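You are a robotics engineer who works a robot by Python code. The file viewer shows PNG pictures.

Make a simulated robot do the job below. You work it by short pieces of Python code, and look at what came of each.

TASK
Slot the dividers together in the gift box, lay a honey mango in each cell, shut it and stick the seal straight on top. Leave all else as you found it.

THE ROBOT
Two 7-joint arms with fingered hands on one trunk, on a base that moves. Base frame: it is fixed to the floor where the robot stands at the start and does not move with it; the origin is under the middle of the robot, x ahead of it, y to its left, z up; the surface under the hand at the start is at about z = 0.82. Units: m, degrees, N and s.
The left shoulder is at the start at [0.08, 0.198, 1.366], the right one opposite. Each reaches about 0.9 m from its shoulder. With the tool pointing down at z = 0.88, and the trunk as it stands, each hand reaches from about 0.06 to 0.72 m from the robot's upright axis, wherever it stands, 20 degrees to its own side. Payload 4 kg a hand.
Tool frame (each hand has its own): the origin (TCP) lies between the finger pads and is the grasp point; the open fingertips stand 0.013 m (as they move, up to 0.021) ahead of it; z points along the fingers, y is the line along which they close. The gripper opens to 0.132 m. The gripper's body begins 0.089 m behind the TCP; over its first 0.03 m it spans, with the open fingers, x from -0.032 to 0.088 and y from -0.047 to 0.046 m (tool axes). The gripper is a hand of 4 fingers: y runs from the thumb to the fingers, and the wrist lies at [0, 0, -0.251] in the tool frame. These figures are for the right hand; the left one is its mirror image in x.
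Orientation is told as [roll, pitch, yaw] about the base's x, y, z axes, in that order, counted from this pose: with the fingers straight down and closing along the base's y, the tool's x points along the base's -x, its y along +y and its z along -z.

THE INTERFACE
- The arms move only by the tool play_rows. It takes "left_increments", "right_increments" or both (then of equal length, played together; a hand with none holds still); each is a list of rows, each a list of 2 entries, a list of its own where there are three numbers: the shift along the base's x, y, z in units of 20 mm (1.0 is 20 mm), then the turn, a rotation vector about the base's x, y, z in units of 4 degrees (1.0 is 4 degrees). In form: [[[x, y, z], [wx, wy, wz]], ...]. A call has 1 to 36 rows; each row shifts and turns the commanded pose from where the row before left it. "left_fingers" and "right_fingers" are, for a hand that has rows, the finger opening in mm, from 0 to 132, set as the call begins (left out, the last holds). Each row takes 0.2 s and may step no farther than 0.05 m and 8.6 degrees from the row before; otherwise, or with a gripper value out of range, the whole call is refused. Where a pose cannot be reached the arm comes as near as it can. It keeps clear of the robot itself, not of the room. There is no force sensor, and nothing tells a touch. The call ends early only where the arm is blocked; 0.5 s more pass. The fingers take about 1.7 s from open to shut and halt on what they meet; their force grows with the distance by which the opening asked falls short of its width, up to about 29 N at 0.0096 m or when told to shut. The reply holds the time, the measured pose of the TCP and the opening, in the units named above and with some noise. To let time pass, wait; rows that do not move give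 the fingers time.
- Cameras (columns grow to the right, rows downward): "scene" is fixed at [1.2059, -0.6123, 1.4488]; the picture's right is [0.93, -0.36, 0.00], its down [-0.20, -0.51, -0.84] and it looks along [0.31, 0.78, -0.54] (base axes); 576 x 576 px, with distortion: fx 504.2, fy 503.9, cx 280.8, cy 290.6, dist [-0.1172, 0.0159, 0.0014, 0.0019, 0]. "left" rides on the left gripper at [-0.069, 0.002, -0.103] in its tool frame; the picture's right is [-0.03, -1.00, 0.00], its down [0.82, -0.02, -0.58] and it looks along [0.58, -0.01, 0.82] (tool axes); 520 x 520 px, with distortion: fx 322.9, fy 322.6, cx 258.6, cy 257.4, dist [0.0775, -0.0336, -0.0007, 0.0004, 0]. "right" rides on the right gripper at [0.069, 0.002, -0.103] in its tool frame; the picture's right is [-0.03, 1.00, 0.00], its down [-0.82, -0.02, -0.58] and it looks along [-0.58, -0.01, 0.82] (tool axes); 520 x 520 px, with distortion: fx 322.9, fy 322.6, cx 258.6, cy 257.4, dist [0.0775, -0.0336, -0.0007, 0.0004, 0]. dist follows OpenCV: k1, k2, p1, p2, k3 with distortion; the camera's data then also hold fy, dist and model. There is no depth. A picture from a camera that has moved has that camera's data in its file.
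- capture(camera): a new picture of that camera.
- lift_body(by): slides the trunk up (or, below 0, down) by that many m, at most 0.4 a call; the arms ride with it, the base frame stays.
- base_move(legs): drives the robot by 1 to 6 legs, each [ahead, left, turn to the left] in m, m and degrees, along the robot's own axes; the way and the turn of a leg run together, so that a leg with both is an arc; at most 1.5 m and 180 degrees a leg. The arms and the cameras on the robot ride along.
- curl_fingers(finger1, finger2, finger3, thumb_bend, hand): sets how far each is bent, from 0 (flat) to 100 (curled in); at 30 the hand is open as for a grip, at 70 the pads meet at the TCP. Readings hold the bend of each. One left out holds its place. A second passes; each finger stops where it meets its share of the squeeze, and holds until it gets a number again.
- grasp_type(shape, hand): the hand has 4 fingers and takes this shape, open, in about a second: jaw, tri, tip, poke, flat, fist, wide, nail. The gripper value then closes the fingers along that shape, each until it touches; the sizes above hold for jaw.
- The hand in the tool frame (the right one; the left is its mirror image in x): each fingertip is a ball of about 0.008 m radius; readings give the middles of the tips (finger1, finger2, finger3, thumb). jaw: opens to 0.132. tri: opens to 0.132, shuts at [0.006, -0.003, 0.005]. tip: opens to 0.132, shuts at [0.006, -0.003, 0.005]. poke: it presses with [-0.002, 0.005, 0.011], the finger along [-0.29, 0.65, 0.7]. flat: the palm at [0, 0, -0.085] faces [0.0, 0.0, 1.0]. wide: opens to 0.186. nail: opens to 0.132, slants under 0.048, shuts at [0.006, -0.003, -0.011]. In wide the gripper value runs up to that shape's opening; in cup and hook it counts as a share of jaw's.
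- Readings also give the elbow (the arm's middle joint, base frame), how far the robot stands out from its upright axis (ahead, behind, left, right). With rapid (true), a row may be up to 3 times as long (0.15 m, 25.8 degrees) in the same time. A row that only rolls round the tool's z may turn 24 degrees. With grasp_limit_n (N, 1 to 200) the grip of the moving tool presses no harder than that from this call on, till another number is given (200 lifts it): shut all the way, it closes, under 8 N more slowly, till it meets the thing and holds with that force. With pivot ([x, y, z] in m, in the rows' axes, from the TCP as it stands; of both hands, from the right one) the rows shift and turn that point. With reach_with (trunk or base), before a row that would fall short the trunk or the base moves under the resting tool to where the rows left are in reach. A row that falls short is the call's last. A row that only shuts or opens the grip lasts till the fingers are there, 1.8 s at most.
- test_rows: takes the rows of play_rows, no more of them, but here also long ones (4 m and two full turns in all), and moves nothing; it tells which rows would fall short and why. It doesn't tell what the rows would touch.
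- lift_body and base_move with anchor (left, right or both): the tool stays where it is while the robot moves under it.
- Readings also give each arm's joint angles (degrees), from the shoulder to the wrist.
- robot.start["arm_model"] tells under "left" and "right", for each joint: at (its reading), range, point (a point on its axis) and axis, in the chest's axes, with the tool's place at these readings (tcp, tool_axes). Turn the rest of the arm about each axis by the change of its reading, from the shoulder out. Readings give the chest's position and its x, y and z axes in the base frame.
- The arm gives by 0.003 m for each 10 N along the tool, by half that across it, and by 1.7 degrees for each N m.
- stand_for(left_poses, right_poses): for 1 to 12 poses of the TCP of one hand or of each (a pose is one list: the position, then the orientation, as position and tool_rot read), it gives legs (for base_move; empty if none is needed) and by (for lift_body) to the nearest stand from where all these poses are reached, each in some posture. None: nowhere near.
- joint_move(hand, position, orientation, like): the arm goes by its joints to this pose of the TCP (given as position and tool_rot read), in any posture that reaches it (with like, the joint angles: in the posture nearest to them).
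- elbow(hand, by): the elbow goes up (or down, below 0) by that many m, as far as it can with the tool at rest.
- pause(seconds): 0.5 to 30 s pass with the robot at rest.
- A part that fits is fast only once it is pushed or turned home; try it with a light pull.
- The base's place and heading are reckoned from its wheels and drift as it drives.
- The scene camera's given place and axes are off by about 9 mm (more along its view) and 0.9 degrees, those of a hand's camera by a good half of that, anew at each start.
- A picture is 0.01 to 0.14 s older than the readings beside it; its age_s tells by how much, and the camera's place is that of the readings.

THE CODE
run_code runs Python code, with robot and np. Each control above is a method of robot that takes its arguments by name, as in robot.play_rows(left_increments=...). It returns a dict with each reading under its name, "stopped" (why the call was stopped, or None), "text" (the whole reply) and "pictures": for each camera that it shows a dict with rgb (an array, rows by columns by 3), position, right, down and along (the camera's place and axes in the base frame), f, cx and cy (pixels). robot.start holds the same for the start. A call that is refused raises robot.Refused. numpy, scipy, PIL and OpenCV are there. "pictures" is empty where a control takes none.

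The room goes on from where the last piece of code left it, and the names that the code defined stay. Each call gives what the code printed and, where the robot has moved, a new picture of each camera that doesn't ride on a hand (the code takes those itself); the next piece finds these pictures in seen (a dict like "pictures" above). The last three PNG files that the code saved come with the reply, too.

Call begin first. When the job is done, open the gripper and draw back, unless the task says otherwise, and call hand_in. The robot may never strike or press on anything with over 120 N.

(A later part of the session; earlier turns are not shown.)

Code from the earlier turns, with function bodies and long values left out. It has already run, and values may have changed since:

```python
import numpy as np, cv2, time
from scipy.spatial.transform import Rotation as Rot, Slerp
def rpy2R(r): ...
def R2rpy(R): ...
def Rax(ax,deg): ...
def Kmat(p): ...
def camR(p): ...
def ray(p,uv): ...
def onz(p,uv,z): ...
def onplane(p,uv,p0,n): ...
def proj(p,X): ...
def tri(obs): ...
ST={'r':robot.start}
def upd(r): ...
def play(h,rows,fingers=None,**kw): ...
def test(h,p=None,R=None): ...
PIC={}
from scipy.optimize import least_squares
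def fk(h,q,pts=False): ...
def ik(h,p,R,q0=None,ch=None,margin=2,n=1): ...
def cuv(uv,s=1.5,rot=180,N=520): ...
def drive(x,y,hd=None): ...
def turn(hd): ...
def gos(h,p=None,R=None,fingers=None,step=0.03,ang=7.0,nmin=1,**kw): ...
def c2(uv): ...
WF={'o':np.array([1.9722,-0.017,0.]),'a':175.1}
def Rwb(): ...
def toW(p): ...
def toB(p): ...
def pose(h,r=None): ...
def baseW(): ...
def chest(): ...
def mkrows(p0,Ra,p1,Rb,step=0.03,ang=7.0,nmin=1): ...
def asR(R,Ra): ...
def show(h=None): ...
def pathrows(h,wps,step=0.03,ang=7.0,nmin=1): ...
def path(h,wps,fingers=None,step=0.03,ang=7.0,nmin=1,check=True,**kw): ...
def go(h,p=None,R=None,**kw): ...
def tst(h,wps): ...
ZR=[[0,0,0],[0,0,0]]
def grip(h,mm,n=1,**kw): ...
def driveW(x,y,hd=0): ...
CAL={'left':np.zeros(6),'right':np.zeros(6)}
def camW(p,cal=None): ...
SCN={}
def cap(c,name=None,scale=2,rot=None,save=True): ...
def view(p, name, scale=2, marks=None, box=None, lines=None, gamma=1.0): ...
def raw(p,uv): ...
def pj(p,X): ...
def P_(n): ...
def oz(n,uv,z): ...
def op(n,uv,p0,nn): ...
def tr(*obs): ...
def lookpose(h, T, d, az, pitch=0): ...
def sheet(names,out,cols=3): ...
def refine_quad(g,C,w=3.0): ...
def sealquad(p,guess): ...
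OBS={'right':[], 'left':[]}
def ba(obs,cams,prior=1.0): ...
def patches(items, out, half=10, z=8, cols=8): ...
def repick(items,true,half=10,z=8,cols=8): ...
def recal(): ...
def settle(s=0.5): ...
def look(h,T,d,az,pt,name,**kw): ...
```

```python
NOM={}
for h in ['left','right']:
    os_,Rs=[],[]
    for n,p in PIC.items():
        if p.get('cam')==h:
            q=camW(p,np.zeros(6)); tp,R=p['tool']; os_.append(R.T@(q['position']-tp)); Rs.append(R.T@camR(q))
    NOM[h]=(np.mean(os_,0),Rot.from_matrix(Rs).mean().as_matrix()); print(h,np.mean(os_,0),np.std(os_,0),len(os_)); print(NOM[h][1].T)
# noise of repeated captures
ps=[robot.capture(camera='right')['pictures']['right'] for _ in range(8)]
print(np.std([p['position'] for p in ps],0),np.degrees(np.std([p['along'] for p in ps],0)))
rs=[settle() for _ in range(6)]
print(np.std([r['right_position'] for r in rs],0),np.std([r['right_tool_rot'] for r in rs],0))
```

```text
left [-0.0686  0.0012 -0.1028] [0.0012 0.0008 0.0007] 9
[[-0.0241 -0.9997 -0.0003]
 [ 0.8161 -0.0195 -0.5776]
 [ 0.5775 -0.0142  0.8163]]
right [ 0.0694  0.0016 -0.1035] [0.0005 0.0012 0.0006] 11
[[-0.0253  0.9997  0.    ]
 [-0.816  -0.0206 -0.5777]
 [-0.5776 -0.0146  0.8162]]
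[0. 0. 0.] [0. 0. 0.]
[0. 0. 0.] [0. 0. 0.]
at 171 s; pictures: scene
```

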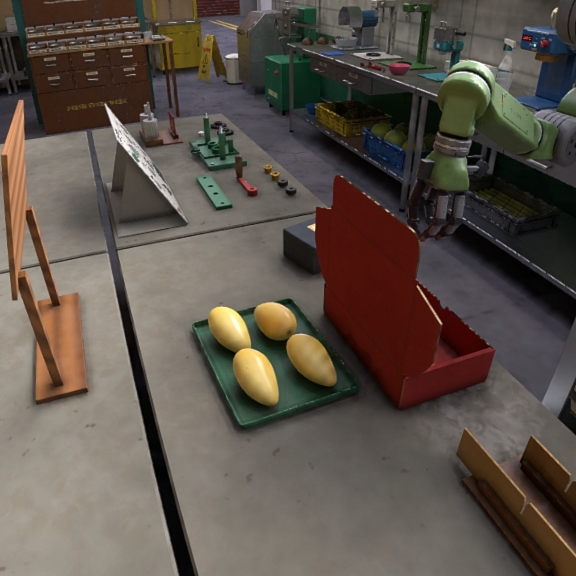

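```python
src5 = r'''
CMD={h:pose(h) for h in ['left','right']}
RES={'left':[],'right':[]}
def sync(*hs):
    for h in hs or ['left','right']: CMD[h]=pose(h); RES[h]=[]
def resid(h):
    p,R=pose(h); return np.r_[(p-CMD[h][0])*1000,np.degrees(Rot.from_matrix(R@CMD[h][1].T).as_rotvec())]
def trim(h):
    m=np.mean(RES[h],0); CMD[h]=(CMD[h][0]+m[:3]/1000,Rot.from_rotvec(np.radians(m[3:])).as_matrix()@CMD[h][1]); print('trim',h,m,len(RES[h])); RES[h]=[r-m for r in RES[h]]
def pathrows(h,wps,step=0.03,ang=7.0,nmin=1):
    p0,Ra=CMD[h]; rows=[]
    for p,R in wps:
        p=p0 if p is None else np.array(p,float); R=asR(R,Ra)
        rows+=mkrows(p0,Ra,p,R,step,ang,nmin); p0,Ra=p,R
    return rows
def adv(h,rows):
    p,R=CMD[h]
    for s,w in rows:
        p=p+Rwb().T@np.array(s)*0.02; R=Rot.from_rotvec(Rwb().T@np.radians(np.array(w)*4.)).as_matrix()@R
    CMD[h]=(p,R)
def run(rows,fingers={},check=True,quiet=False,**kw):
    n=max(len(v) for v in rows.values()); rows={h:v+[ZR]*(n-len(v)) for h,v in rows.items()}
    for i in range(0,n,36):
        a={h+'_increments':v[i:i+36] for h,v in rows.items()}
        if check:
            t=robot.test_rows(**a)['text']
            if not t.startswith('every row'): raise RuntimeError(t)
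        r=upd(robot.play_rows(**a,**{h+'_fingers':f for h,f in fingers.items() if f is not None},**kw))
        for h in rows: adv(h,rows[h][i:i+36])
        for h in rows:
            e=resid(h)
            if np.linalg.norm(e[:3])<4 and np.linalg.norm(e[3:])<1.2: RES[h].append(e)
            else: print('off aim',h,np.round(e,1))
        if r.get('stopped') or 'short' in r['text']:
            print(r['text'][:600]); sync(*rows); raise RuntimeError('stopped: '+str(r['stopped']))
    return r
def path(h,wps,fingers=None,step=0.03,ang=7.0,nmin=1,**kw): return run({h:pathrows(h,wps,step,ang,nmin)},{h:fingers},**kw)
def go(h,p=None,R=None,**kw): return path(h,[(p,R)],**kw)
def rel(h,d,**kw): return go(h,CMD[h][0]+np.array(d,float),**kw)
def grip(h,mm,n=1,**kw): return run({h:[ZR]*n},{h:mm},check=False,**kw)
def show(h=None):
    r=ST['r']
    for k in ([h] if h else ['left','right']):
        p,R=pose(k); print(k,p,np.round(R2rpy(R),1),'w',r[k+'_gripper_width'],'bend',r[k+'_bend'],'res',np.round(resid(k),1),'q',r[k+'_joint angles'])
    if not h: print('baseW',baseW(),'trunk',r['trunk travel left (down, up)'],'t',r['t'])
def camT(h,tool,p=None,cal=None):
    # camera of hand h for the tool pose given
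    k=CAL[h] if cal is None else cal; o,Rc=NOM[h]; tp,R=tool
    q=dict(p or PIC[h+'_shut']); q['position']=tp+R@(o+Rc@k[:3]); q['right'],q['down'],q['along']=(R@Rc@Rot.from_rotvec(k[3:]).as_matrix()).T
    return q
def camW(p,cal=None):
    h=p['cam']; o,Rc=NOM[h]
    Rb=Rax([0,0,1],p['wf']['a']); R1=Rb.T@p['raw_R']@Rc.T; p1=(p['raw_pos']-p['wf']['o'])@Rb-R1@o
    Ps=[p1];Rs=[R1]
    for key in ['tool','cmd']:
        if key in p: Ps.append(p[key][0]); Rs.append(p[key][1])
    t=(np.mean(Ps,0),Rot.from_matrix(Rs).mean().as_matrix())
    q=camT(h,t,p,cal); q['best']=t
    return q
def cap(c,name=None,scale=2,rot=None,save=True,**kw):
    p=dict(robot.capture(camera=c)['pictures'][c]); p['cam']=c
    if c!='scene':
        U,_,Vt=np.linalg.svd(camR(p)); p['raw_pos']=np.array(p['position']); p['raw_R']=U@Vt; p['wf']=dict(WF)
        p['tool']=pose(c); p['tips']=np.array(ST['r'][c+'_fingertips'])
        e=resid(c)
        if np.linalg.norm(e[:3])<3 and np.linalg.norm(e[3:])<0.8 and len(RES[c])>2: p['cmd']=CMD[c]
        p=camW(p)
    else: p.update(SCN)
    if rot is None: rot=0 if c=='scene' else 180
    p['rot']=rot
    if name:
        PIC[name]=p
        if save: view(p,name,scale,**kw)
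    return p
'''
open('/workdir/h5.py','w').write(src5)
exec(src5)
TIP={'right':[([-0.018,0,0.005],(551.5,490)),([0.018,0,0.005],(563,659))],'left':[([0.018,0,0.005],(520,461)),([-0.018,0,0.005],(514,620))]}
ID=(np.zeros(3),np.eye(3))
def ba2(obs,h):
    names=sorted({o[1] for o in obs}); X0=[tri([(PIC[n],uv) for n,k,uv in obs if k==nm])[0] for nm in names]
    views=sorted({o[0] for o in obs}); nv=len(views)
    def f(x):
        res=[]; k6=x[:6]; D=x[6:6+3*nv].reshape(-1,3); X=x[6+3*nv:].reshape(-1,3); cache={}
        for i,n in enumerate(views):
            cache[n]=camW(PIC[n],k6); cache[n]['position']=cache[n]['position']+D[i]
        for n,k,uv in obs: res+=list((proj(cache[n],X[names.index(k)])[0]-uv)/0.4)
        res+=list(D.ravel()/0.0007)
        q=camT(h,ID,cal=k6)
        for X_,uv in TIP[h]: res+=list((proj(q,X_)[0]-raw(q,uv))/np.array([0.7,2.0]))
        return np.array(res+list(k6[:3]/0.004)+list(k6[3:]/0.008))
    s=least_squares(f,np.r_[CAL[h],np.zeros(3*nv),np.ravel(X0)],x_scale=0.001)
    print(h,s.x[:3]*1000,np.degrees(s.x[3:6]),'cost',s.cost,len(s.fun),'tips',s.fun[-10:-6],'sd',np.sqrt(np.diag(np.linalg.inv(s.jac.T@s.jac)))[:6]*1000)
    return s.x[:6],dict(zip(names,s.x[6+3*nv:].reshape(-1,3)))
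CAL['right'],PT=ba2(OBS['right'],'right'); CAL['left'],PL=ba2(OBS['left'],'left'); recal()
print(PT); print(PL)
```

```text
right [5.9027 2.2058 6.0869] [-0.0044  0.4873 -0.1291] cost 8.132994904130273 87 tips [-0.5993 -0.6517  0.6647  0.6625] sd [0.3849 0.6267 1.5815 3.1045 2.3188 3.5165]
left [-1.432  -5.165   3.9781] [-0.3574  0.0658 -0.141 ] cost 20.795517901540457 118 tips [ 0.2015 -0.3061  0.0662  0.5365] sd [0.3166 0.5488 2.3559 1.8498 1.7217 3.2391]
{'seal0': array([ 0.1594, -0.3226,  0.8965]), 'seal1': array([ 0.1751, -0.381 ,  0.8965]), 'seal2': array([ 0.0878, -0.4045,  0.8963]), 'seal3': array([ 0.072 , -0.3462,  0.8962])}
{'Bl': array([0.1094, 0.4862, 0.8259]), 'Br': array([0.1104, 0.3062, 0.8266]), 'Ll': array([0.2095, 0.5267, 0.8878]), 'Lm': array([0.2102, 0.3965, 0.8875]), 'Lr': array([0.2107, 0.2662, 0.8879]), 'Sl': array([0.1294, 0.4759, 0.8875]), 'Sm': array([0.1299, 0.3965, 0.8876]), 'Sr': array([0.1302, 0.3161, 0.8876])}
at 171 s; pictures: none, as the robot has not moved
```

```python
RLh=Rax([1,0,0],-90)@rpy2R([0,0,90]); RRh=Rax([1,0,0],90)@rpy2R([0,0,90])
for X in [0.06,0.1,0.14]:
  for z in [1.1,1.2]:
    a=ik('left',[X,0.11,z],RLh); b=ik('right',[X,0.09,z],RRh,q0=np.array([20,0,60,50,120,150,100]))
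    print(X,z,np.round(a[:2],3),np.round(a[2]),np.round(b[:2],3),np.round(b[2]))
go('left',[0.1299,0.3962,0.91],[0,0,90.3],fingers=26); settle(); show('left')
p=cap('left','e1',save=False); tp,R=p['best']
view(p,'e1',2,marks=[PL['Sl'],PL['Sr'],PL['Sm'],PL['Lm'],PL['Lr']],gamma=0.7);
```

```text
0.06 1.1 [ 0.003 43.603] [ -2.  17. -12. 136. 162. 162. -30.] [  0.055 109.034] [  5. -11.  93.   4. 162. 162. 170.]
0.06 1.2 [ 0.009 42.445] [ -3.  18.  -2. 145. 162. 162.  -9.] [  0.084 121.081] [  1.   1.  93.   4. 162. 162. 170.]
0.1 1.1 [ 0.001 43.729] [ -2.  24. -12. 126. 162. 162. -33.] [ 0.056 87.309] [  1.  79. -24.   4. 162. 162. 170.]
0.1 1.2 [ 0.008 42.84 ] [ -3.  29. -12. 141. 162. 162. -13.] [  0.062 122.815] [  2.   3.  93.   4. 162. 162. 170.]
0.14 1.1 [ 0.001 43.841] [ -1.  31. -12. 114. 162. 162. -38.] [ 0.037 88.913] [  2.  82. -24.   4. 162. 162. 170.]
0.14 1.2 [ 0.006 43.179] [ -2.  35. -12. 130. 162. 162. -17.] [  0.064 121.304] [  1.  25.  69.   4. 162. 162. 170.]
left [0.1278 0.395  0.9098] [-0.1  0.  90.3] w 0.0262 bend [62.0, 62.0, 62.0, 62.0] res [-2.1 -1.2 -0.2  0.  -0.1  0. ] q [13.0, -13.5, 61.3, 55.0, 133.9, 128.6, -58.9]
at 173 s; pictures: scene, e1.png
```

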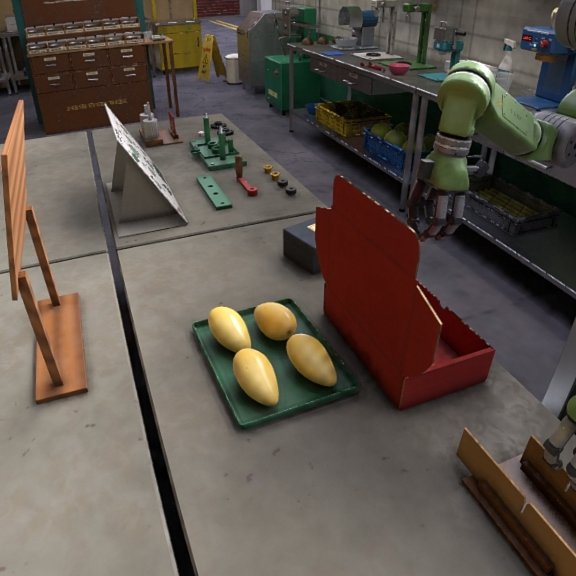

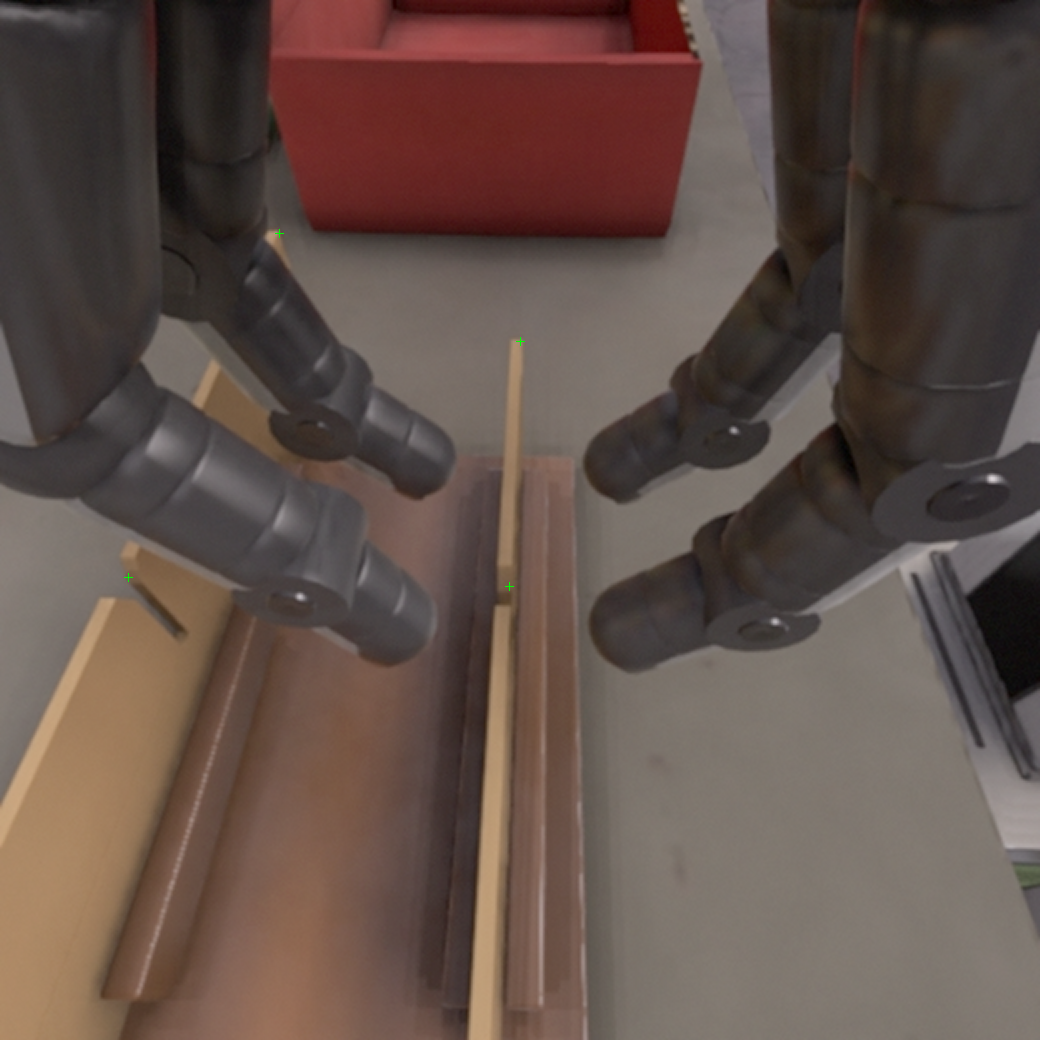

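```python
def iks(h,p,R,n=14,ch=None):
    o=[s for s in ik(h,p,R,n=n,ch=ch) if s[0]<0.001 and s[1]<0.5]
    return [np.round(s[2]).astype(int).tolist() for s in o]
for h,p,R in [('left',[0.08,0.11,1.12],RLh),('right',[0.08,0.09,1.12],RRh),('left',[0.13,0.396,0.95],rpy2R([0,0,90])),('right',[0.15,0.0,0.95],rpy2R([0,0,0]))]:
    print(h,p); print(*iks(h,p,R),sep='\n')
```

```text
left [0.08, 0.11, 1.12]
[9, -3, 17, 95, -129, 123, -24]
[9, -9, 29, 87, -130, 123, -26]
[9, -19, 49, 72, 135, -123, -125]
[9, 6, -1, 105, -129, 123, -22]
right [0.08, 0.09, 1.12]
[11, -3, 17, 95, -130, 124, -24]
[11, -9, 30, 86, -130, 124, -27]
[11, -19, 49, 71, 136, -125, -124]
[11, 4, 3, 103, -130, 124, -23]
left [0.13, 0.396, 0.95]
[13, -13, 68, 52, 129, 136, -64]
[13, -12, 65, 54, 128, 138, -65]
[13, -17, 79, 40, 46, -128, -147]
[13, -18, 83, 35, 44, -125, -149]
[13, -13, 68, 52, 51, -136, -142]
right [0.15, 0.0, 0.95]
[-12, -6, 61, 52, 128, 137, 50]
[-12, -3, 53, 60, 124, 142, 47]
[-12, -10, 74, 39, 46, -129, -32]
[-12, 11, 22, 85, 108, 162, 30]
[-12, 11, 22, 85, 108, 162, 30]
[-12, -13, 87, 22, 40, -119, -38]
[-12, -11, 78, 34, 44, -126, -33]
at 173 s; pictures: none, as the robot has not moved
```

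```python
def jmove(h,p,R,like=None):
    R=asR(R,CMD[h][1]); a=dict(hand=h,position=toB(p).tolist(),orientation=R2rpy(Rwb()@R).tolist())
    if like is not None: a['like']=[float(x) for x in like]
    r=upd(robot.joint_move(**a)); CMD[h]=(np.array(p,float),R); RES[h]=[resid(h)]; show(h); return r
go('left',[0.13,0.396,1.0]); go('left',[0.14,0.52,1.06])
jmove('left',[0.14,0.52,1.06],[0,0,90],like=[20,0,75,35,55,-145,-130])
go('right',[0.1,-0.25,1.04],[0,-8,0],fingers=26); go('right',[0.14,-0.42,1.08],[0,0,45])
q=[x for x in iks('right',[0.14,-0.42,1.08],rpy2R([0,0,45])) if x[5]<0]; print(q)
jmove('right',[0.14,-0.42,1.08],[0,0,45],like=q[0])
```

```text
Traceback (most recent call last):
  File "code34", line 7, in <module>
    jmove('left',[0.14,0.52,1.06],[0,0,90],like=[20,0,75,35,55,-145,-130])
    ~~~~~^^^^^^^^^^^^^^^^^^^^^^^^^^^^^^^^^^^^^^^^^^^^^^^^^^^^^^^^^^^^^^^^^
  File "code34", line 5, in jmove
    r=upd(robot.joint_move(**a)); CMD[h]=(np.array(p,float),R); RES[h]=[resid(h)]; show(h); return r
          ~~~~~~~~~~~~~~~~^^^^^
Refused: it found no way there; nothing moved
at 176 s; pictures: scene
```

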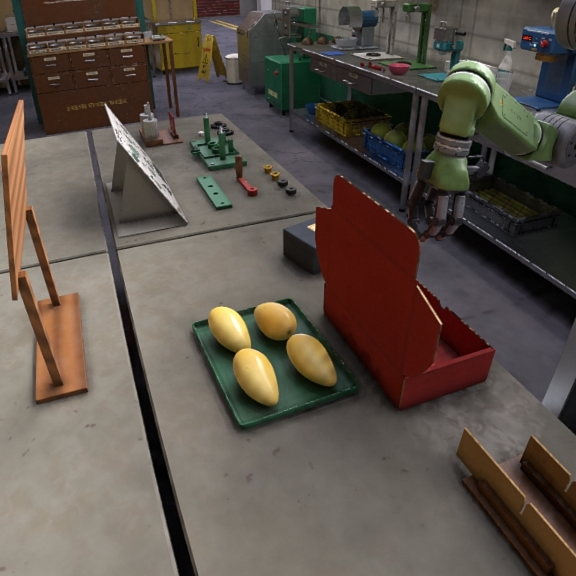

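```python
def fkW(h,q,pts=False):
    c,C=chest(); o=fk(h,q,True)
    return (C@o[0]+c,C@o[1],o[2]@C.T+c) if pts else (C@o[0]+c,C@o[1])
def jq(h,q):
    p,R=fkW(h,q); return jmove(h,p,R,like=q)
show('left')
q0=np.array(ST['r']['left_joint angles']); q1=np.array([x for x in iks('left',[0.14,0.52,1.06],rpy2R([0,0,90])) if x[5]<0][0]); print(q1)
for s in np.linspace(0,1,9):
    q=q0+(q1-q0)*s; p,R=fkW('left',q); print(np.round(q),p,np.round(R[:,2],2))
```

```text
left [0.1392 0.5196 1.0595] [-0.1  0.2 90.5] w 0.0262 bend [62.0, 62.0, 62.0, 62.0] res [-0.8 -0.4 -0.5 -0.2 -0.1  0.2] q [27.6, 1.6, 80.6, 31.8, 117.8, 150.8, -89.7]
[  27    2   84   25   57 -145 -150]
[ 28.   2.  81.  32. 118. 151. -90.] [0.1359 0.5184 1.0618] [ 0.01 -0.   -1.  ]
[ 28.   2.  81.  31. 110. 114. -97.] [0.1379 0.6715 1.1127] [ 0.01  0.61 -0.8 ]
[  27.    2.   81.   30.  103.   77. -105.] [0.18   0.7544 1.2357] [ 0.17  0.94 -0.3 ]
[  27.    2.   82.   29.   95.   40. -112.] [0.2563 0.7351 1.3577] [0.47 0.86 0.18]
[  27.    2.   82.   28.   87.    3. -120.] [0.3384 0.6351 1.4077] [0.8  0.46 0.38]
[  27.    2.   83.   28.   80.  -34. -127.] [0.3857 0.5146 1.3563] [ 0.98 -0.01  0.18]
[  27.    2.   83.   27.   72.  -71. -135.] [0.3651 0.4388 1.2329] [ 0.9  -0.31 -0.31]
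[  27.    2.   84.   26.   65. -108. -142.] [0.272  0.4434 1.1088] [ 0.53 -0.29 -0.8 ]
[  27.    2.   84.   25.   57. -145. -150.] [0.1381 0.5188 1.0576] [-0.01  0.01 -1.  ]
at 176 s; pictures: none, as the robot has not moved
```

```python
for s in [0.25,0.45,0.6,0.8,1.0]: jq('left',q0+(q1-q0)*s)
go('right',[0.1,-0.25,1.04],[0,-8,0],fingers=26); go('right',[0.14,-0.38,1.08],[0,0,45])
q0=np.array(ST['r']['right_joint angles']); q1=np.array([x for x in iks('right',[0.14,-0.38,1.08],rpy2R([0,0,45])) if x[5]<0][0]); print(q1)
for s in np.linspace(0,1,9):
    q=q0+(q1-q0)*s; p,R=fkW('right',q); print(np.round(q),p,np.round(R[:,2],2))
```

```text
left [0.1801 0.7556 1.2358] [ 65.9 -41.5   6.2] w 0.0262 bend [62.0, 62.0, 62.0, 62.0] res [ 0.1  1.3  0.1 -0.1  0.   0.2] q [27.7, 0.9, 79.5, 32.7, 102.9, 76.8, -104.7]
left [0.3068 0.6819 1.4105] [111.   10.7 -41.9] w 0.0262 bend [62.0, 62.0, 62.0, 62.0] res [ 0.1  0.4 -0.4  0.1  0.   0.3] q [27.5, 1.3, 80.4, 32.4, 95.0, 18.1, -121.7]
left [0.3808 0.5378 1.3852] [122.   61.5 -56.8] w 0.0267 bend [62.0, 62.0, 62.0, 62.0] res [ 0.2  0.8 -0.1 -0.1 -0.  -0. ] q [27.5, 0.7, 85.3, 25.8, 82.8, -26.6, -127.3]
left [0.3347 0.4309 1.1904] [-33.3  51.6 116.4] w 0.0267 bend [62.0, 62.0, 62.0, 62.0] res [-0.4  0.3  0.5  0.1 -0.2  0.2] q [27.3, 0.5, 85.3, 26.5, 69.1, -85.9, -137.6]
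left [0.1355 0.5172 1.0665] [ 0.5 -0.7 89.6] w 0.0267 bend [62.0, 62.0, 62.0, 62.0] res [-1.3 -1.   0.2  0.3 -0.1 -0. ] q [27.1, 0.7, 88.9, 20.9, 55.8, -143.5, -151.2]
[  34   15   77   18   57 -144 -112]
[ 34.  14.  79.  19. 123. 144. -47.] [ 0.1374 -0.3784  1.0812] [ 0.01  0.   -1.  ]
[ 34.  14.  79.  19. 115. 108. -55.] [ 0.1319 -0.53    1.131 ] [-0.02 -0.6  -0.8 ]
[ 34.  14.  78.  19. 106.  72. -63.] [ 0.1692 -0.6147  1.2509] [ 0.13 -0.94 -0.32]
[ 34.  14.  78.  18.  98.  36. -71.] [ 0.2458 -0.602   1.3693] [ 0.43 -0.89  0.16]
[ 34.  14.  78.  18.  90.   0. -80.] [ 0.333  -0.5109  1.4174] [ 0.77 -0.53  0.35]
[ 34.  15.  78.  18.  82. -36. -88.] [ 0.3873 -0.397   1.3669] [ 0.98 -0.07  0.16]
[ 34.  15.  77.  18.  74. -72. -96.] [ 0.3718 -0.3206  1.2463] [ 0.92  0.23 -0.32]
[  34.   15.   77.   18.   65. -108. -104.] [ 0.279  -0.3157  1.1244] [ 0.55  0.25 -0.8 ]
[  34.   15.   77.   18.   57. -144. -112.] [ 0.1395 -0.3759  1.0731] [-0.01  0.01 -1.  ]
at 189 s; pictures: scene
```

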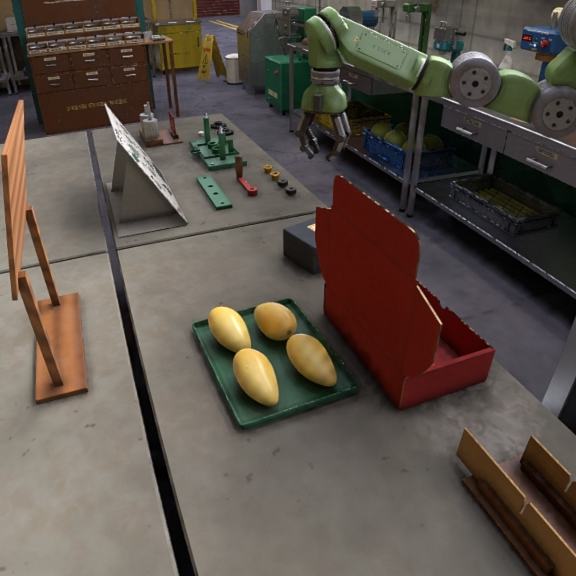

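```python
for s in [0.25,0.45,0.6,0.8,1.0]: jq('right',q0+(q1-q0)*s)
print(tst('right',[([0.09,-0.2,1.08],Rax([1,0,0],30)@rpy2R([0,0,90])),([0.08,0.0,1.12],RRh),([0.08,0.09,1.12],RRh)]))
print(tst('left',[([0.13,0.396,0.98],[0,0,90]),([0.08,0.11,1.12],RLh)]))
```

```text
right [ 0.1695 -0.6147  1.25  ] [ 15.7  70.5 114.2] w 0.0268 bend [62.0, 62.0, 62.0, 62.0] res [ 0.4  0.  -0.9  0.3  0.2 -0.1] q [34.5, 12.6, 76.9, 22.0, 106.8, 72.8, -63.9]
right [ 0.3003 -0.5555  1.421 ] [ 111.1   27.4 -127.5] w 0.0268 bend [62.0, 62.0, 62.0, 62.0] res [ 0.5 -0.2  0.4  0.2 -0.  -0.1] q [34.4, 13.4, 77.5, 20.8, 97.2, 14.8, -80.1]
right [ 0.3809 -0.4194  1.3981] [ 104.   -23.7 -105.3] w 0.0268 bend [62.0, 62.0, 62.0, 62.0] res [-0.2  0.6  0.5  0.1  0.2 -0.1] q [34.4, 13.9, 79.3, 18.2, 81.8, -29.0, -84.0]
right [ 0.3421 -0.3104  1.2028] [ 25.4 -54.1 -11.7] w 0.0268 bend [62.0, 62.0, 62.0, 62.0] res [ 0.2 -0.  -1.1 -0.1  0.1 -0.1] q [34.4, 13.2, 79.0, 18.6, 70.5, -87.0, -98.6]
right [ 0.1392 -0.3753  1.0844] [ 0.9 -0.2 45.2] w 0.0268 bend [62.0, 62.0, 62.0, 62.0] res [ 0.9  1.4  0.7  0.3 -0.2  0.1] q [34.4, 14.3, 81.4, 14.3, 56.9, -143.4, -112.8]
right hand would fall short: row 5, 6, 7, 8, 9, 10, 11, 12, 13, 14, 16 (row 5: joint 3, 6 at its end (1 is at the shoulder); short by 0.013 m and 4.0 degrees; another posture of the arm reaches the last pose; with reach_with the robot looks for a place from which the rows are in reach)
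every row is in reach
at 199 s; pictures: scene
```

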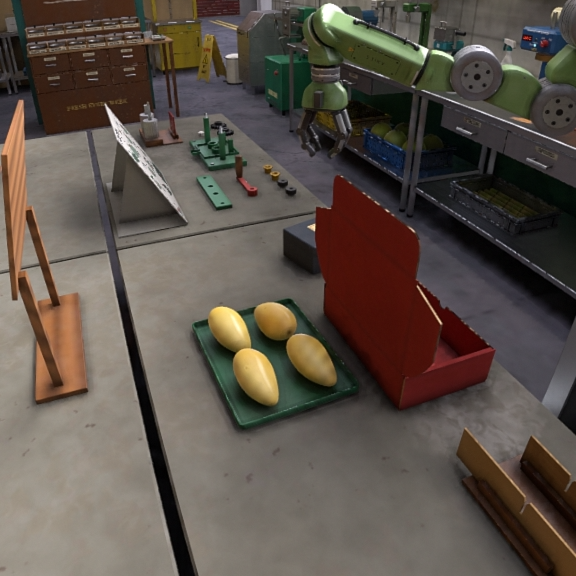

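```python
path('left',[([0.135,0.45,1.0],[0,0,90.3]),([0.1299,0.3962,0.95],None)],fingers=26)
go('left',[0.1299,0.3962,0.91]); go('left',[0.1299,0.3962,0.876],step=0.012); settle(); trim('left'); show('left')
p=cap('left','e2',marks=[PL['Sl'],PL['Sr'],PL['Sm'],PL['Lm'],PL['Lr']],gamma=0.7)
```

```text
trim left [ 0.1979  0.3155  0.8157 -0.0111  0.0573 -0.0809] 4
left [0.1299 0.3982 0.8766] [ 0.1  0.1 90.2] w 0.0267 bend [62.0, 62.0, 62.0, 62.0] res [-0.2  1.7 -0.2 -0.1  0.  -0. ] q [13.4, -16.3, 72.0, 39.9, 39.5, -117.4, -153.9]
at 204 s; pictures: scene, e2.png
```

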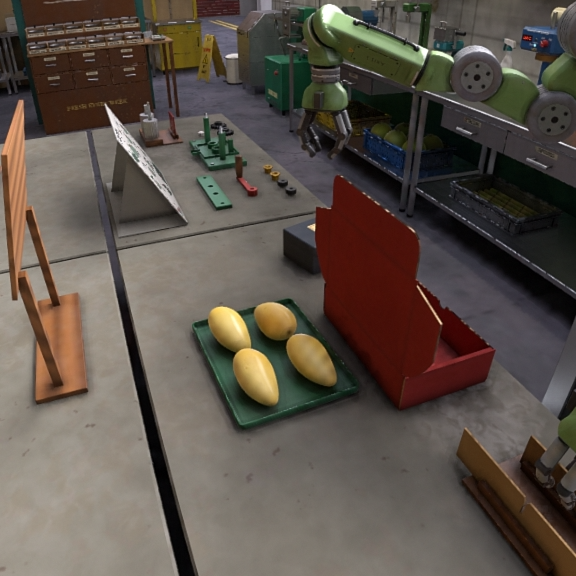

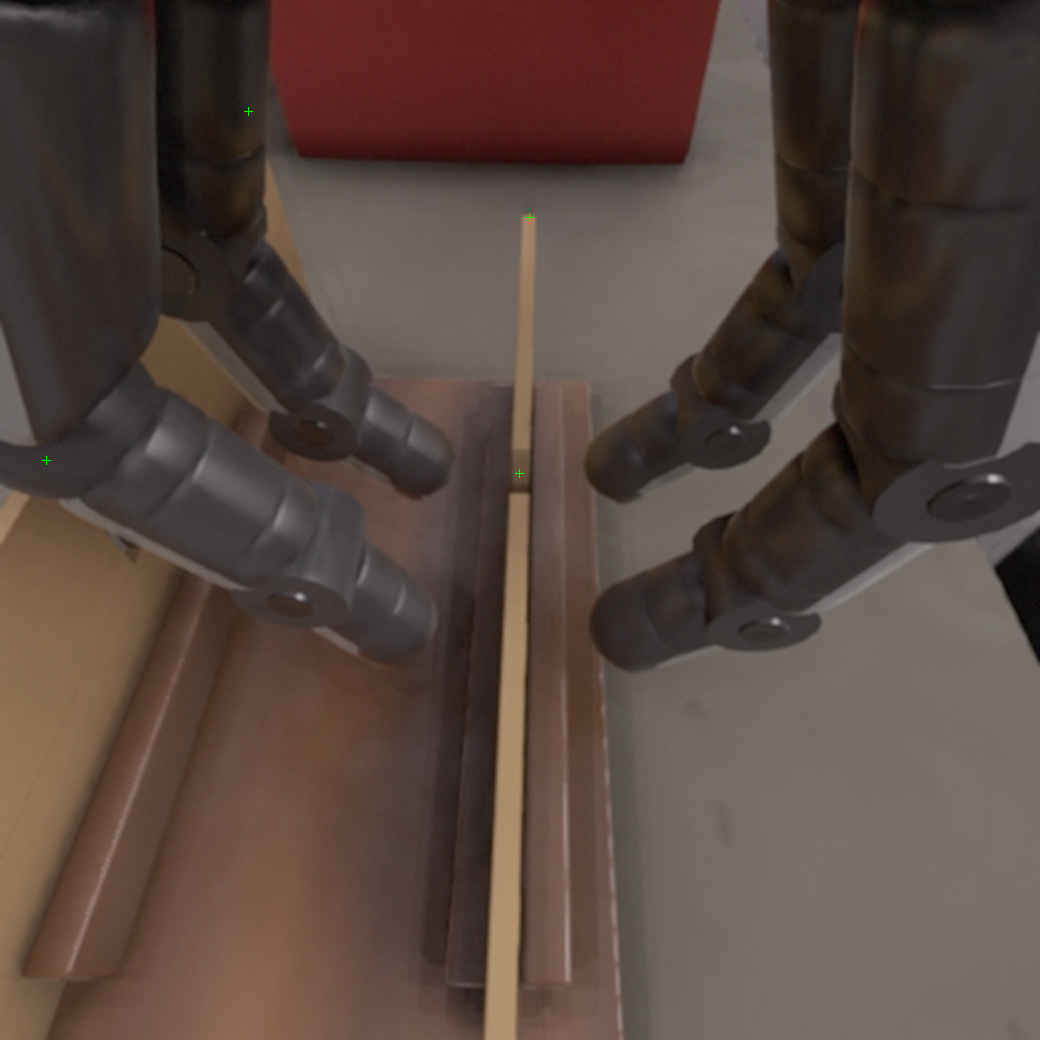

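```python
grip('left',0,n=1,grasp_limit_n=20); settle(); show('left'); print(ST['r']['left_fingertips'])
cap('left','e3',gamma=0.7)
rel('left',[0,0,0.03],step=0.008); rel('left',[0,0,0.06]); settle(); show('left')
cap('left','e4',gamma=0.7);
```

```text
left [0.13   0.3981 0.8766] [ 0.   0.1 90.2] w 0.0001 bend [71.0, 71.0, 71.0, 70.0] res [-0.1  1.5 -0.2 -0.1 -0.1 -0. ] q [13.4, -16.2, 72.0, 39.9, 39.5, -117.4, -153.9]
[[-0.0176, 0.0072, 0.0042], [0.0174, 0.0075, 0.0044], [0.018, -0.006, 0.0039], [-0.0183, -0.006, 0.0048]]
left [0.1304 0.3953 0.9664] [ 0.1  0.1 90.2] w 0.0001 bend [71.0, 71.0, 71.0, 70.0] res [ 0.3 -1.2 -0.4 -0.1  0.  -0. ] q [13.2, -18.8, 86.9, 37.1, 48.9, -132.8, -144.2]
at 208 s; pictures: scene, e3.png, e4.png
```

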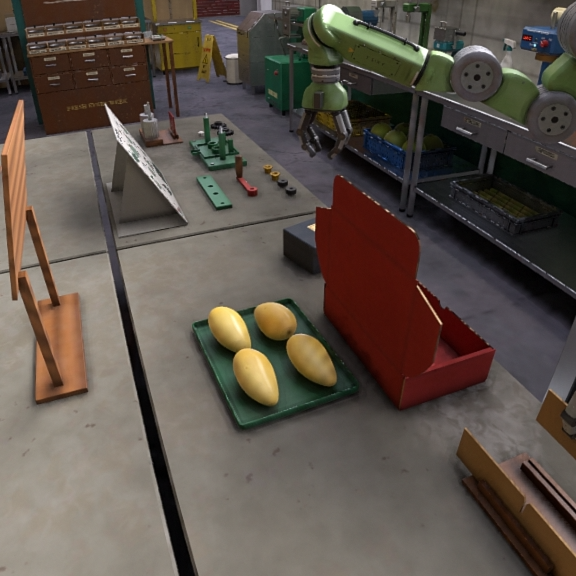

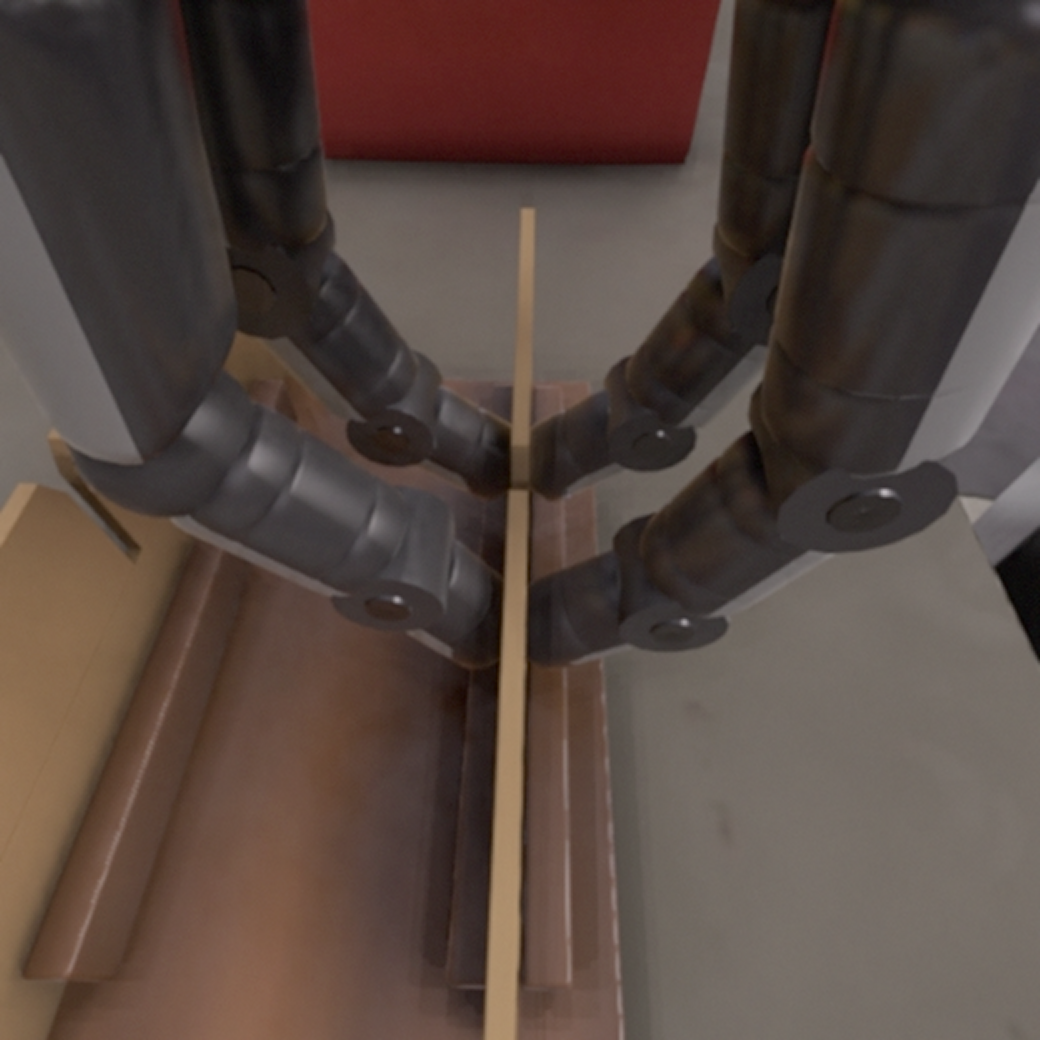

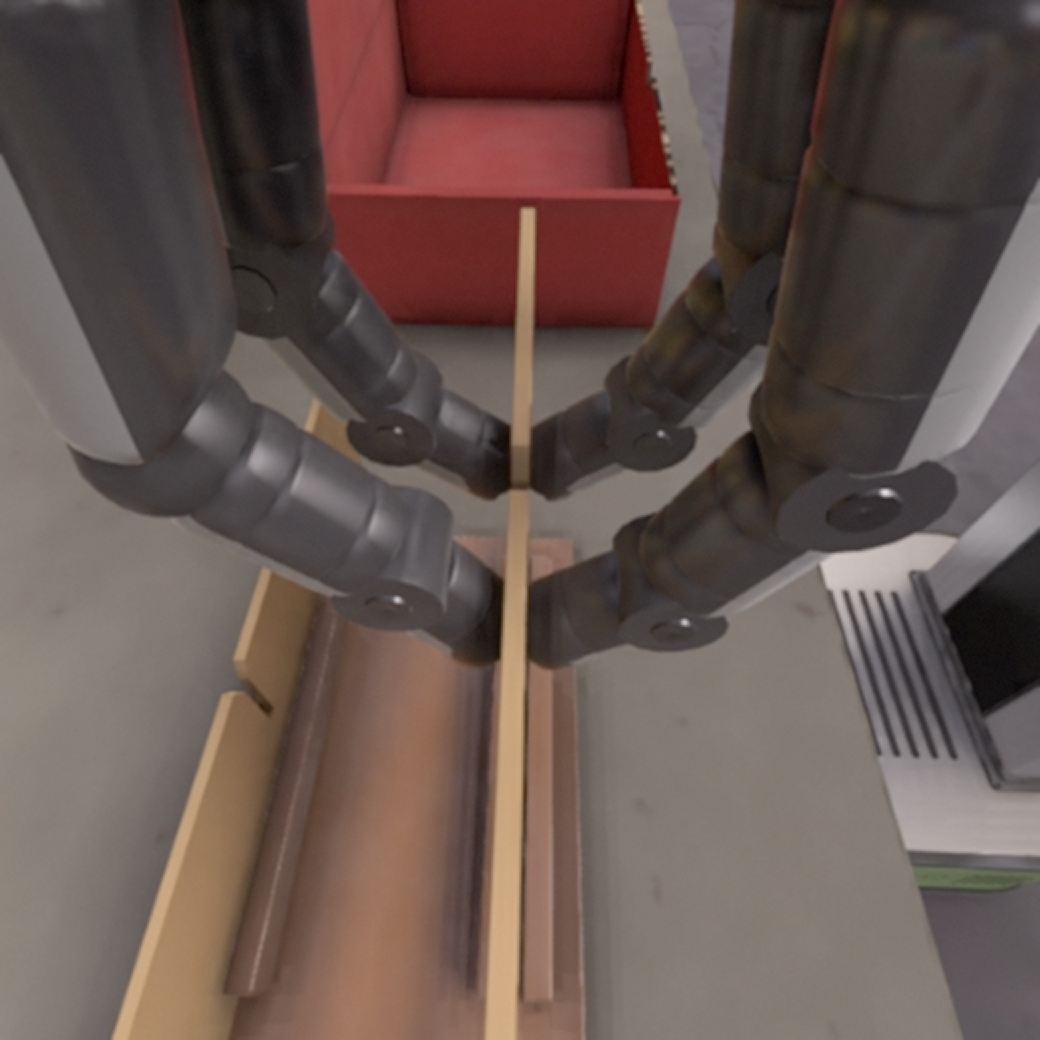

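```python
path('left',[([0.11,0.33,1.04],Rax([1,0,0],-35)@rpy2R([0,0,90])),([0.08,0.2,1.12],RLh)])
show('left')
wp=[([0.12,-0.3,1.03],Rax([1,0,0],25)@rpy2R([0,0,75])),([0.09,-0.12,1.06],Rax([1,0,0],65)@rpy2R([0,0,90])),([0.08,-0.02,1.12],RRh)]
print(tst('right',wp))
path('right',wp)
go('left',[0.08,0.125,1.12]); settle(); show()
cap('right','f1'); cap('left','f2');
```

```text
left [0.079  0.1986 1.1198] [ 43.2  89.7 133.5] w 0.0001 bend [71.0, 71.0, 71.0, 70.0] res [-1.  -1.4 -0.2  0.2  0.2  0.3] q [22.9, -29.7, 92.0, 28.6, 150.6, -148.3, -118.6]
right hand would fall short: row 8, 9, 10, 11, 12, 13, 14 (row 8: joint 4, 6 at its end (1 is at the shoulder); short by 0.02 m and 5.0 degrees; another posture of the arm reaches the last pose; with reach_with the robot looks for a place from which the rows are in reach)
Traceback (most recent call last):
  File "code40", line 6, in <module>
    path('right',wp)
    ~~~~^^^^^^^^^^^^
RuntimeError: right hand would fall short: row 9, 10, 11, 12, 13, 14, 15, 16, 17 (row 9: joint 4, 6 at its end (1 is at the shoulder); short by 0.008 m and 2.0 degrees; another posture of the arm reaches the last pose; with reach_with the robot looks for a place from which the rows are in reach)
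right fingertips at the last pose, as now bent (base frame): [[1.915, 0.003, 1.102], [1.915, 0.003, 1.138], [1.873, 0.007, 1.138], [1.873, 0.007, 1.102]]
at 212 s; pictures: scene
```

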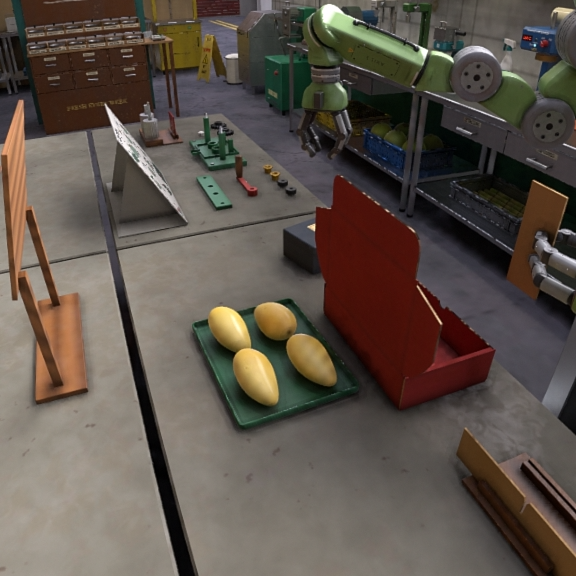

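```python
wp=[([0.12,-0.3,1.02],[0,0,80]),([0.1,-0.14,1.0],Rax([1,0,0],10)@rpy2R([0,0,90])),([0.09,-0.03,1.04],Rax([1,0,0],45)@rpy2R([0,0,90])),([0.08,0.03,1.12],RRh)]
print(tst('right',wp))
path('right',wp)
go('left',[0.08,0.145,1.12]); settle(); show()
cap('right','f1'); cap('left','f2');
```

```text
every row is in reach
left [0.0799 0.1462 1.1193] [ 40.7  89.7 131. ] w 0.0001 bend [71.0, 71.0, 71.0, 70.0] res [-0.1  1.2 -0.7  0.2  0.2  0.3] q [15.1, -35.7, 94.6, 33.7, 139.2, -132.7, -128.5]
right [0.0789 0.0304 1.1202] [-103.4  -89.9 -166.7] w 0.0268 bend [62.0, 62.0, 62.0, 62.0] res [-1.1  0.4  0.2  0.  -0.1 -0.1] q [19.4, -33.1, 92.9, 33.4, 145.4, -140.4, -122.6]
baseW [-0.3591  0.1018  0.2   ] trunk [-0.745, 0.095] t 218.1
at 218 s; pictures: scene, f1.png, f2.png
```

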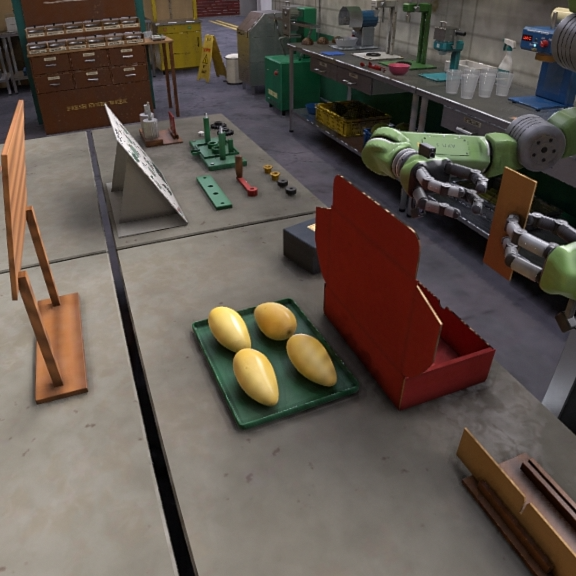

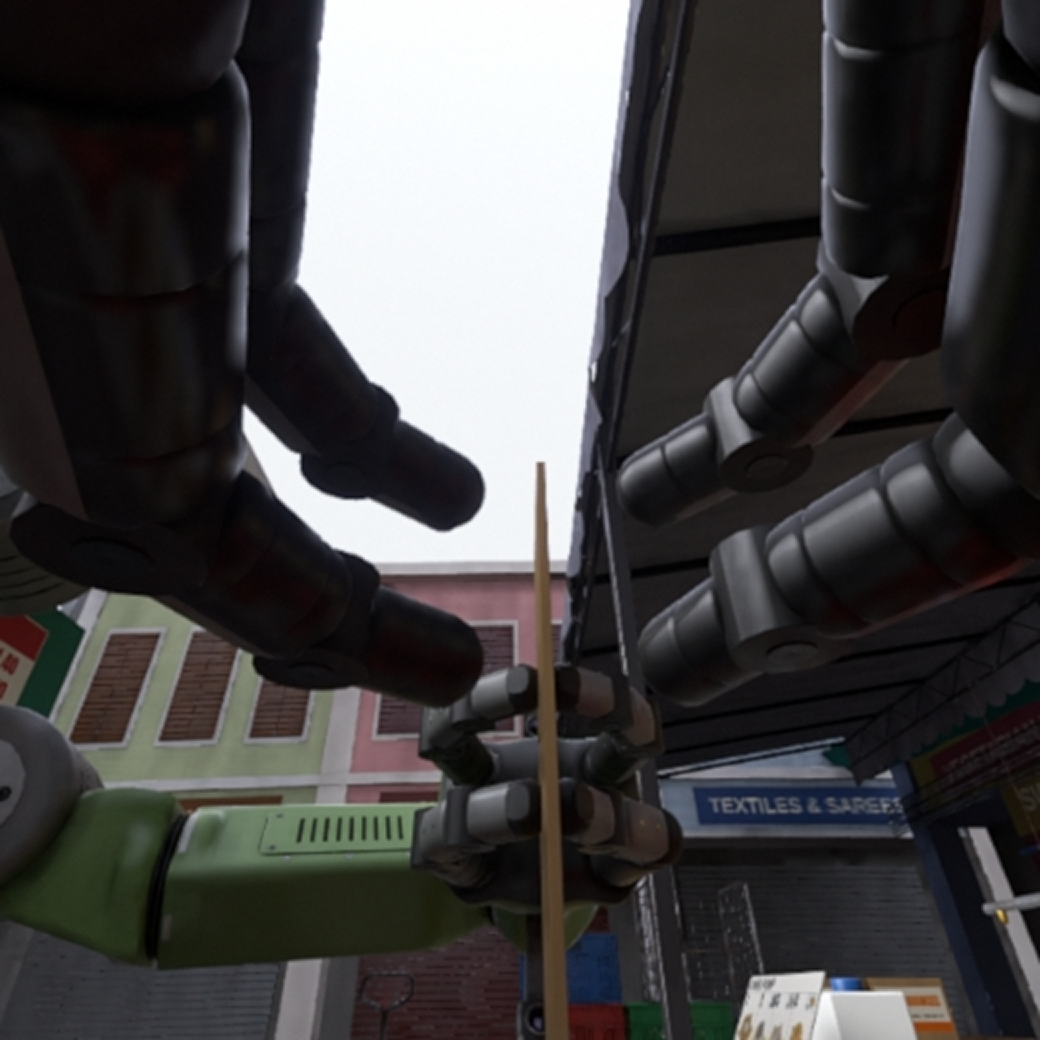

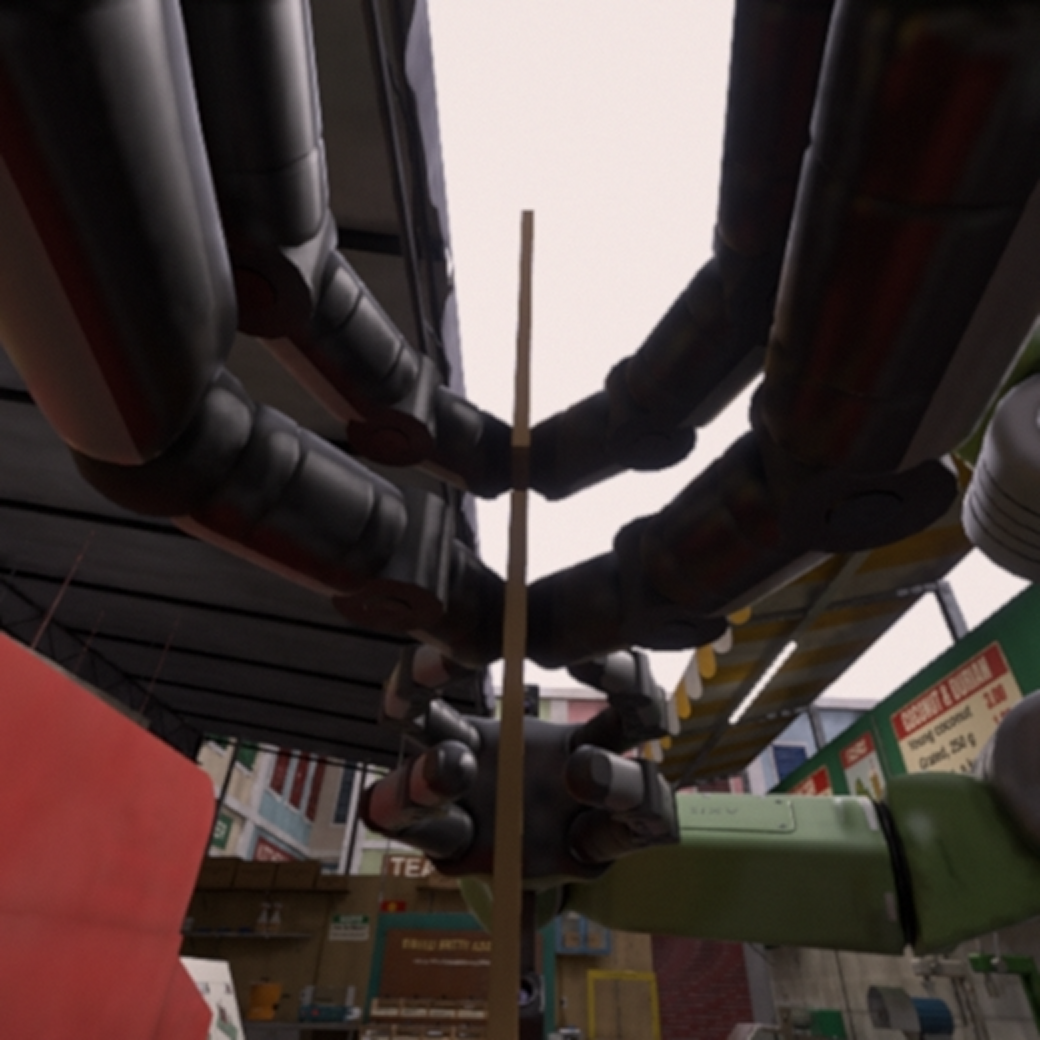

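```python
print(op('f1',(541,462),[0,0,1.2],[0,0,1]), op('f1',(541,462),[0,0.0955,0],[0,1,0]))
print(op('f2',(528,210),[0,0,1.2],[0,0,1]), op('f2',(528,210),[0,0.157,0],[0,1,0]))
trim('right')
go('right',[0.08,0.085,1.12]); go('right',[0.08,0.107,1.12],step=0.008); settle(); show()
cap('right','f3',gamma=0.7);
```

```text
[0.0801 0.0963 1.2   ] [0.08   0.0955 1.1993]
[0.0801 0.1596 1.2   ] [0.0802 0.157  1.2047]
trim right [ 0.6586  1.7534  1.2886  0.1574 -0.1442  0.0419] 2
left [0.0802 0.1451 1.1178] [ 43.5  89.6 133.6] w 0.0001 bend [71.0, 71.0, 71.0, 70.0] res [ 0.2  0.1 -2.2  0.3  0.3  0.1] q [15.1, -35.4, 94.9, 31.1, 138.7, -132.7, -130.5]
right [0.0795 0.1054 1.1191] [ -98.   -89.9 -172.1] w 0.0268 bend [62.0, 62.0, 62.0, 62.0] res [-0.5 -1.6 -0.9 -0.1  0.  -0.1] q [8.2, -37.3, 90.2, 40.3, 132.1, -121.2, -135.3]
baseW [-0.3591  0.1018  0.2   ] trunk [-0.757, 0.083] t 221.2
at 221 s; pictures: scene, f3.png
```

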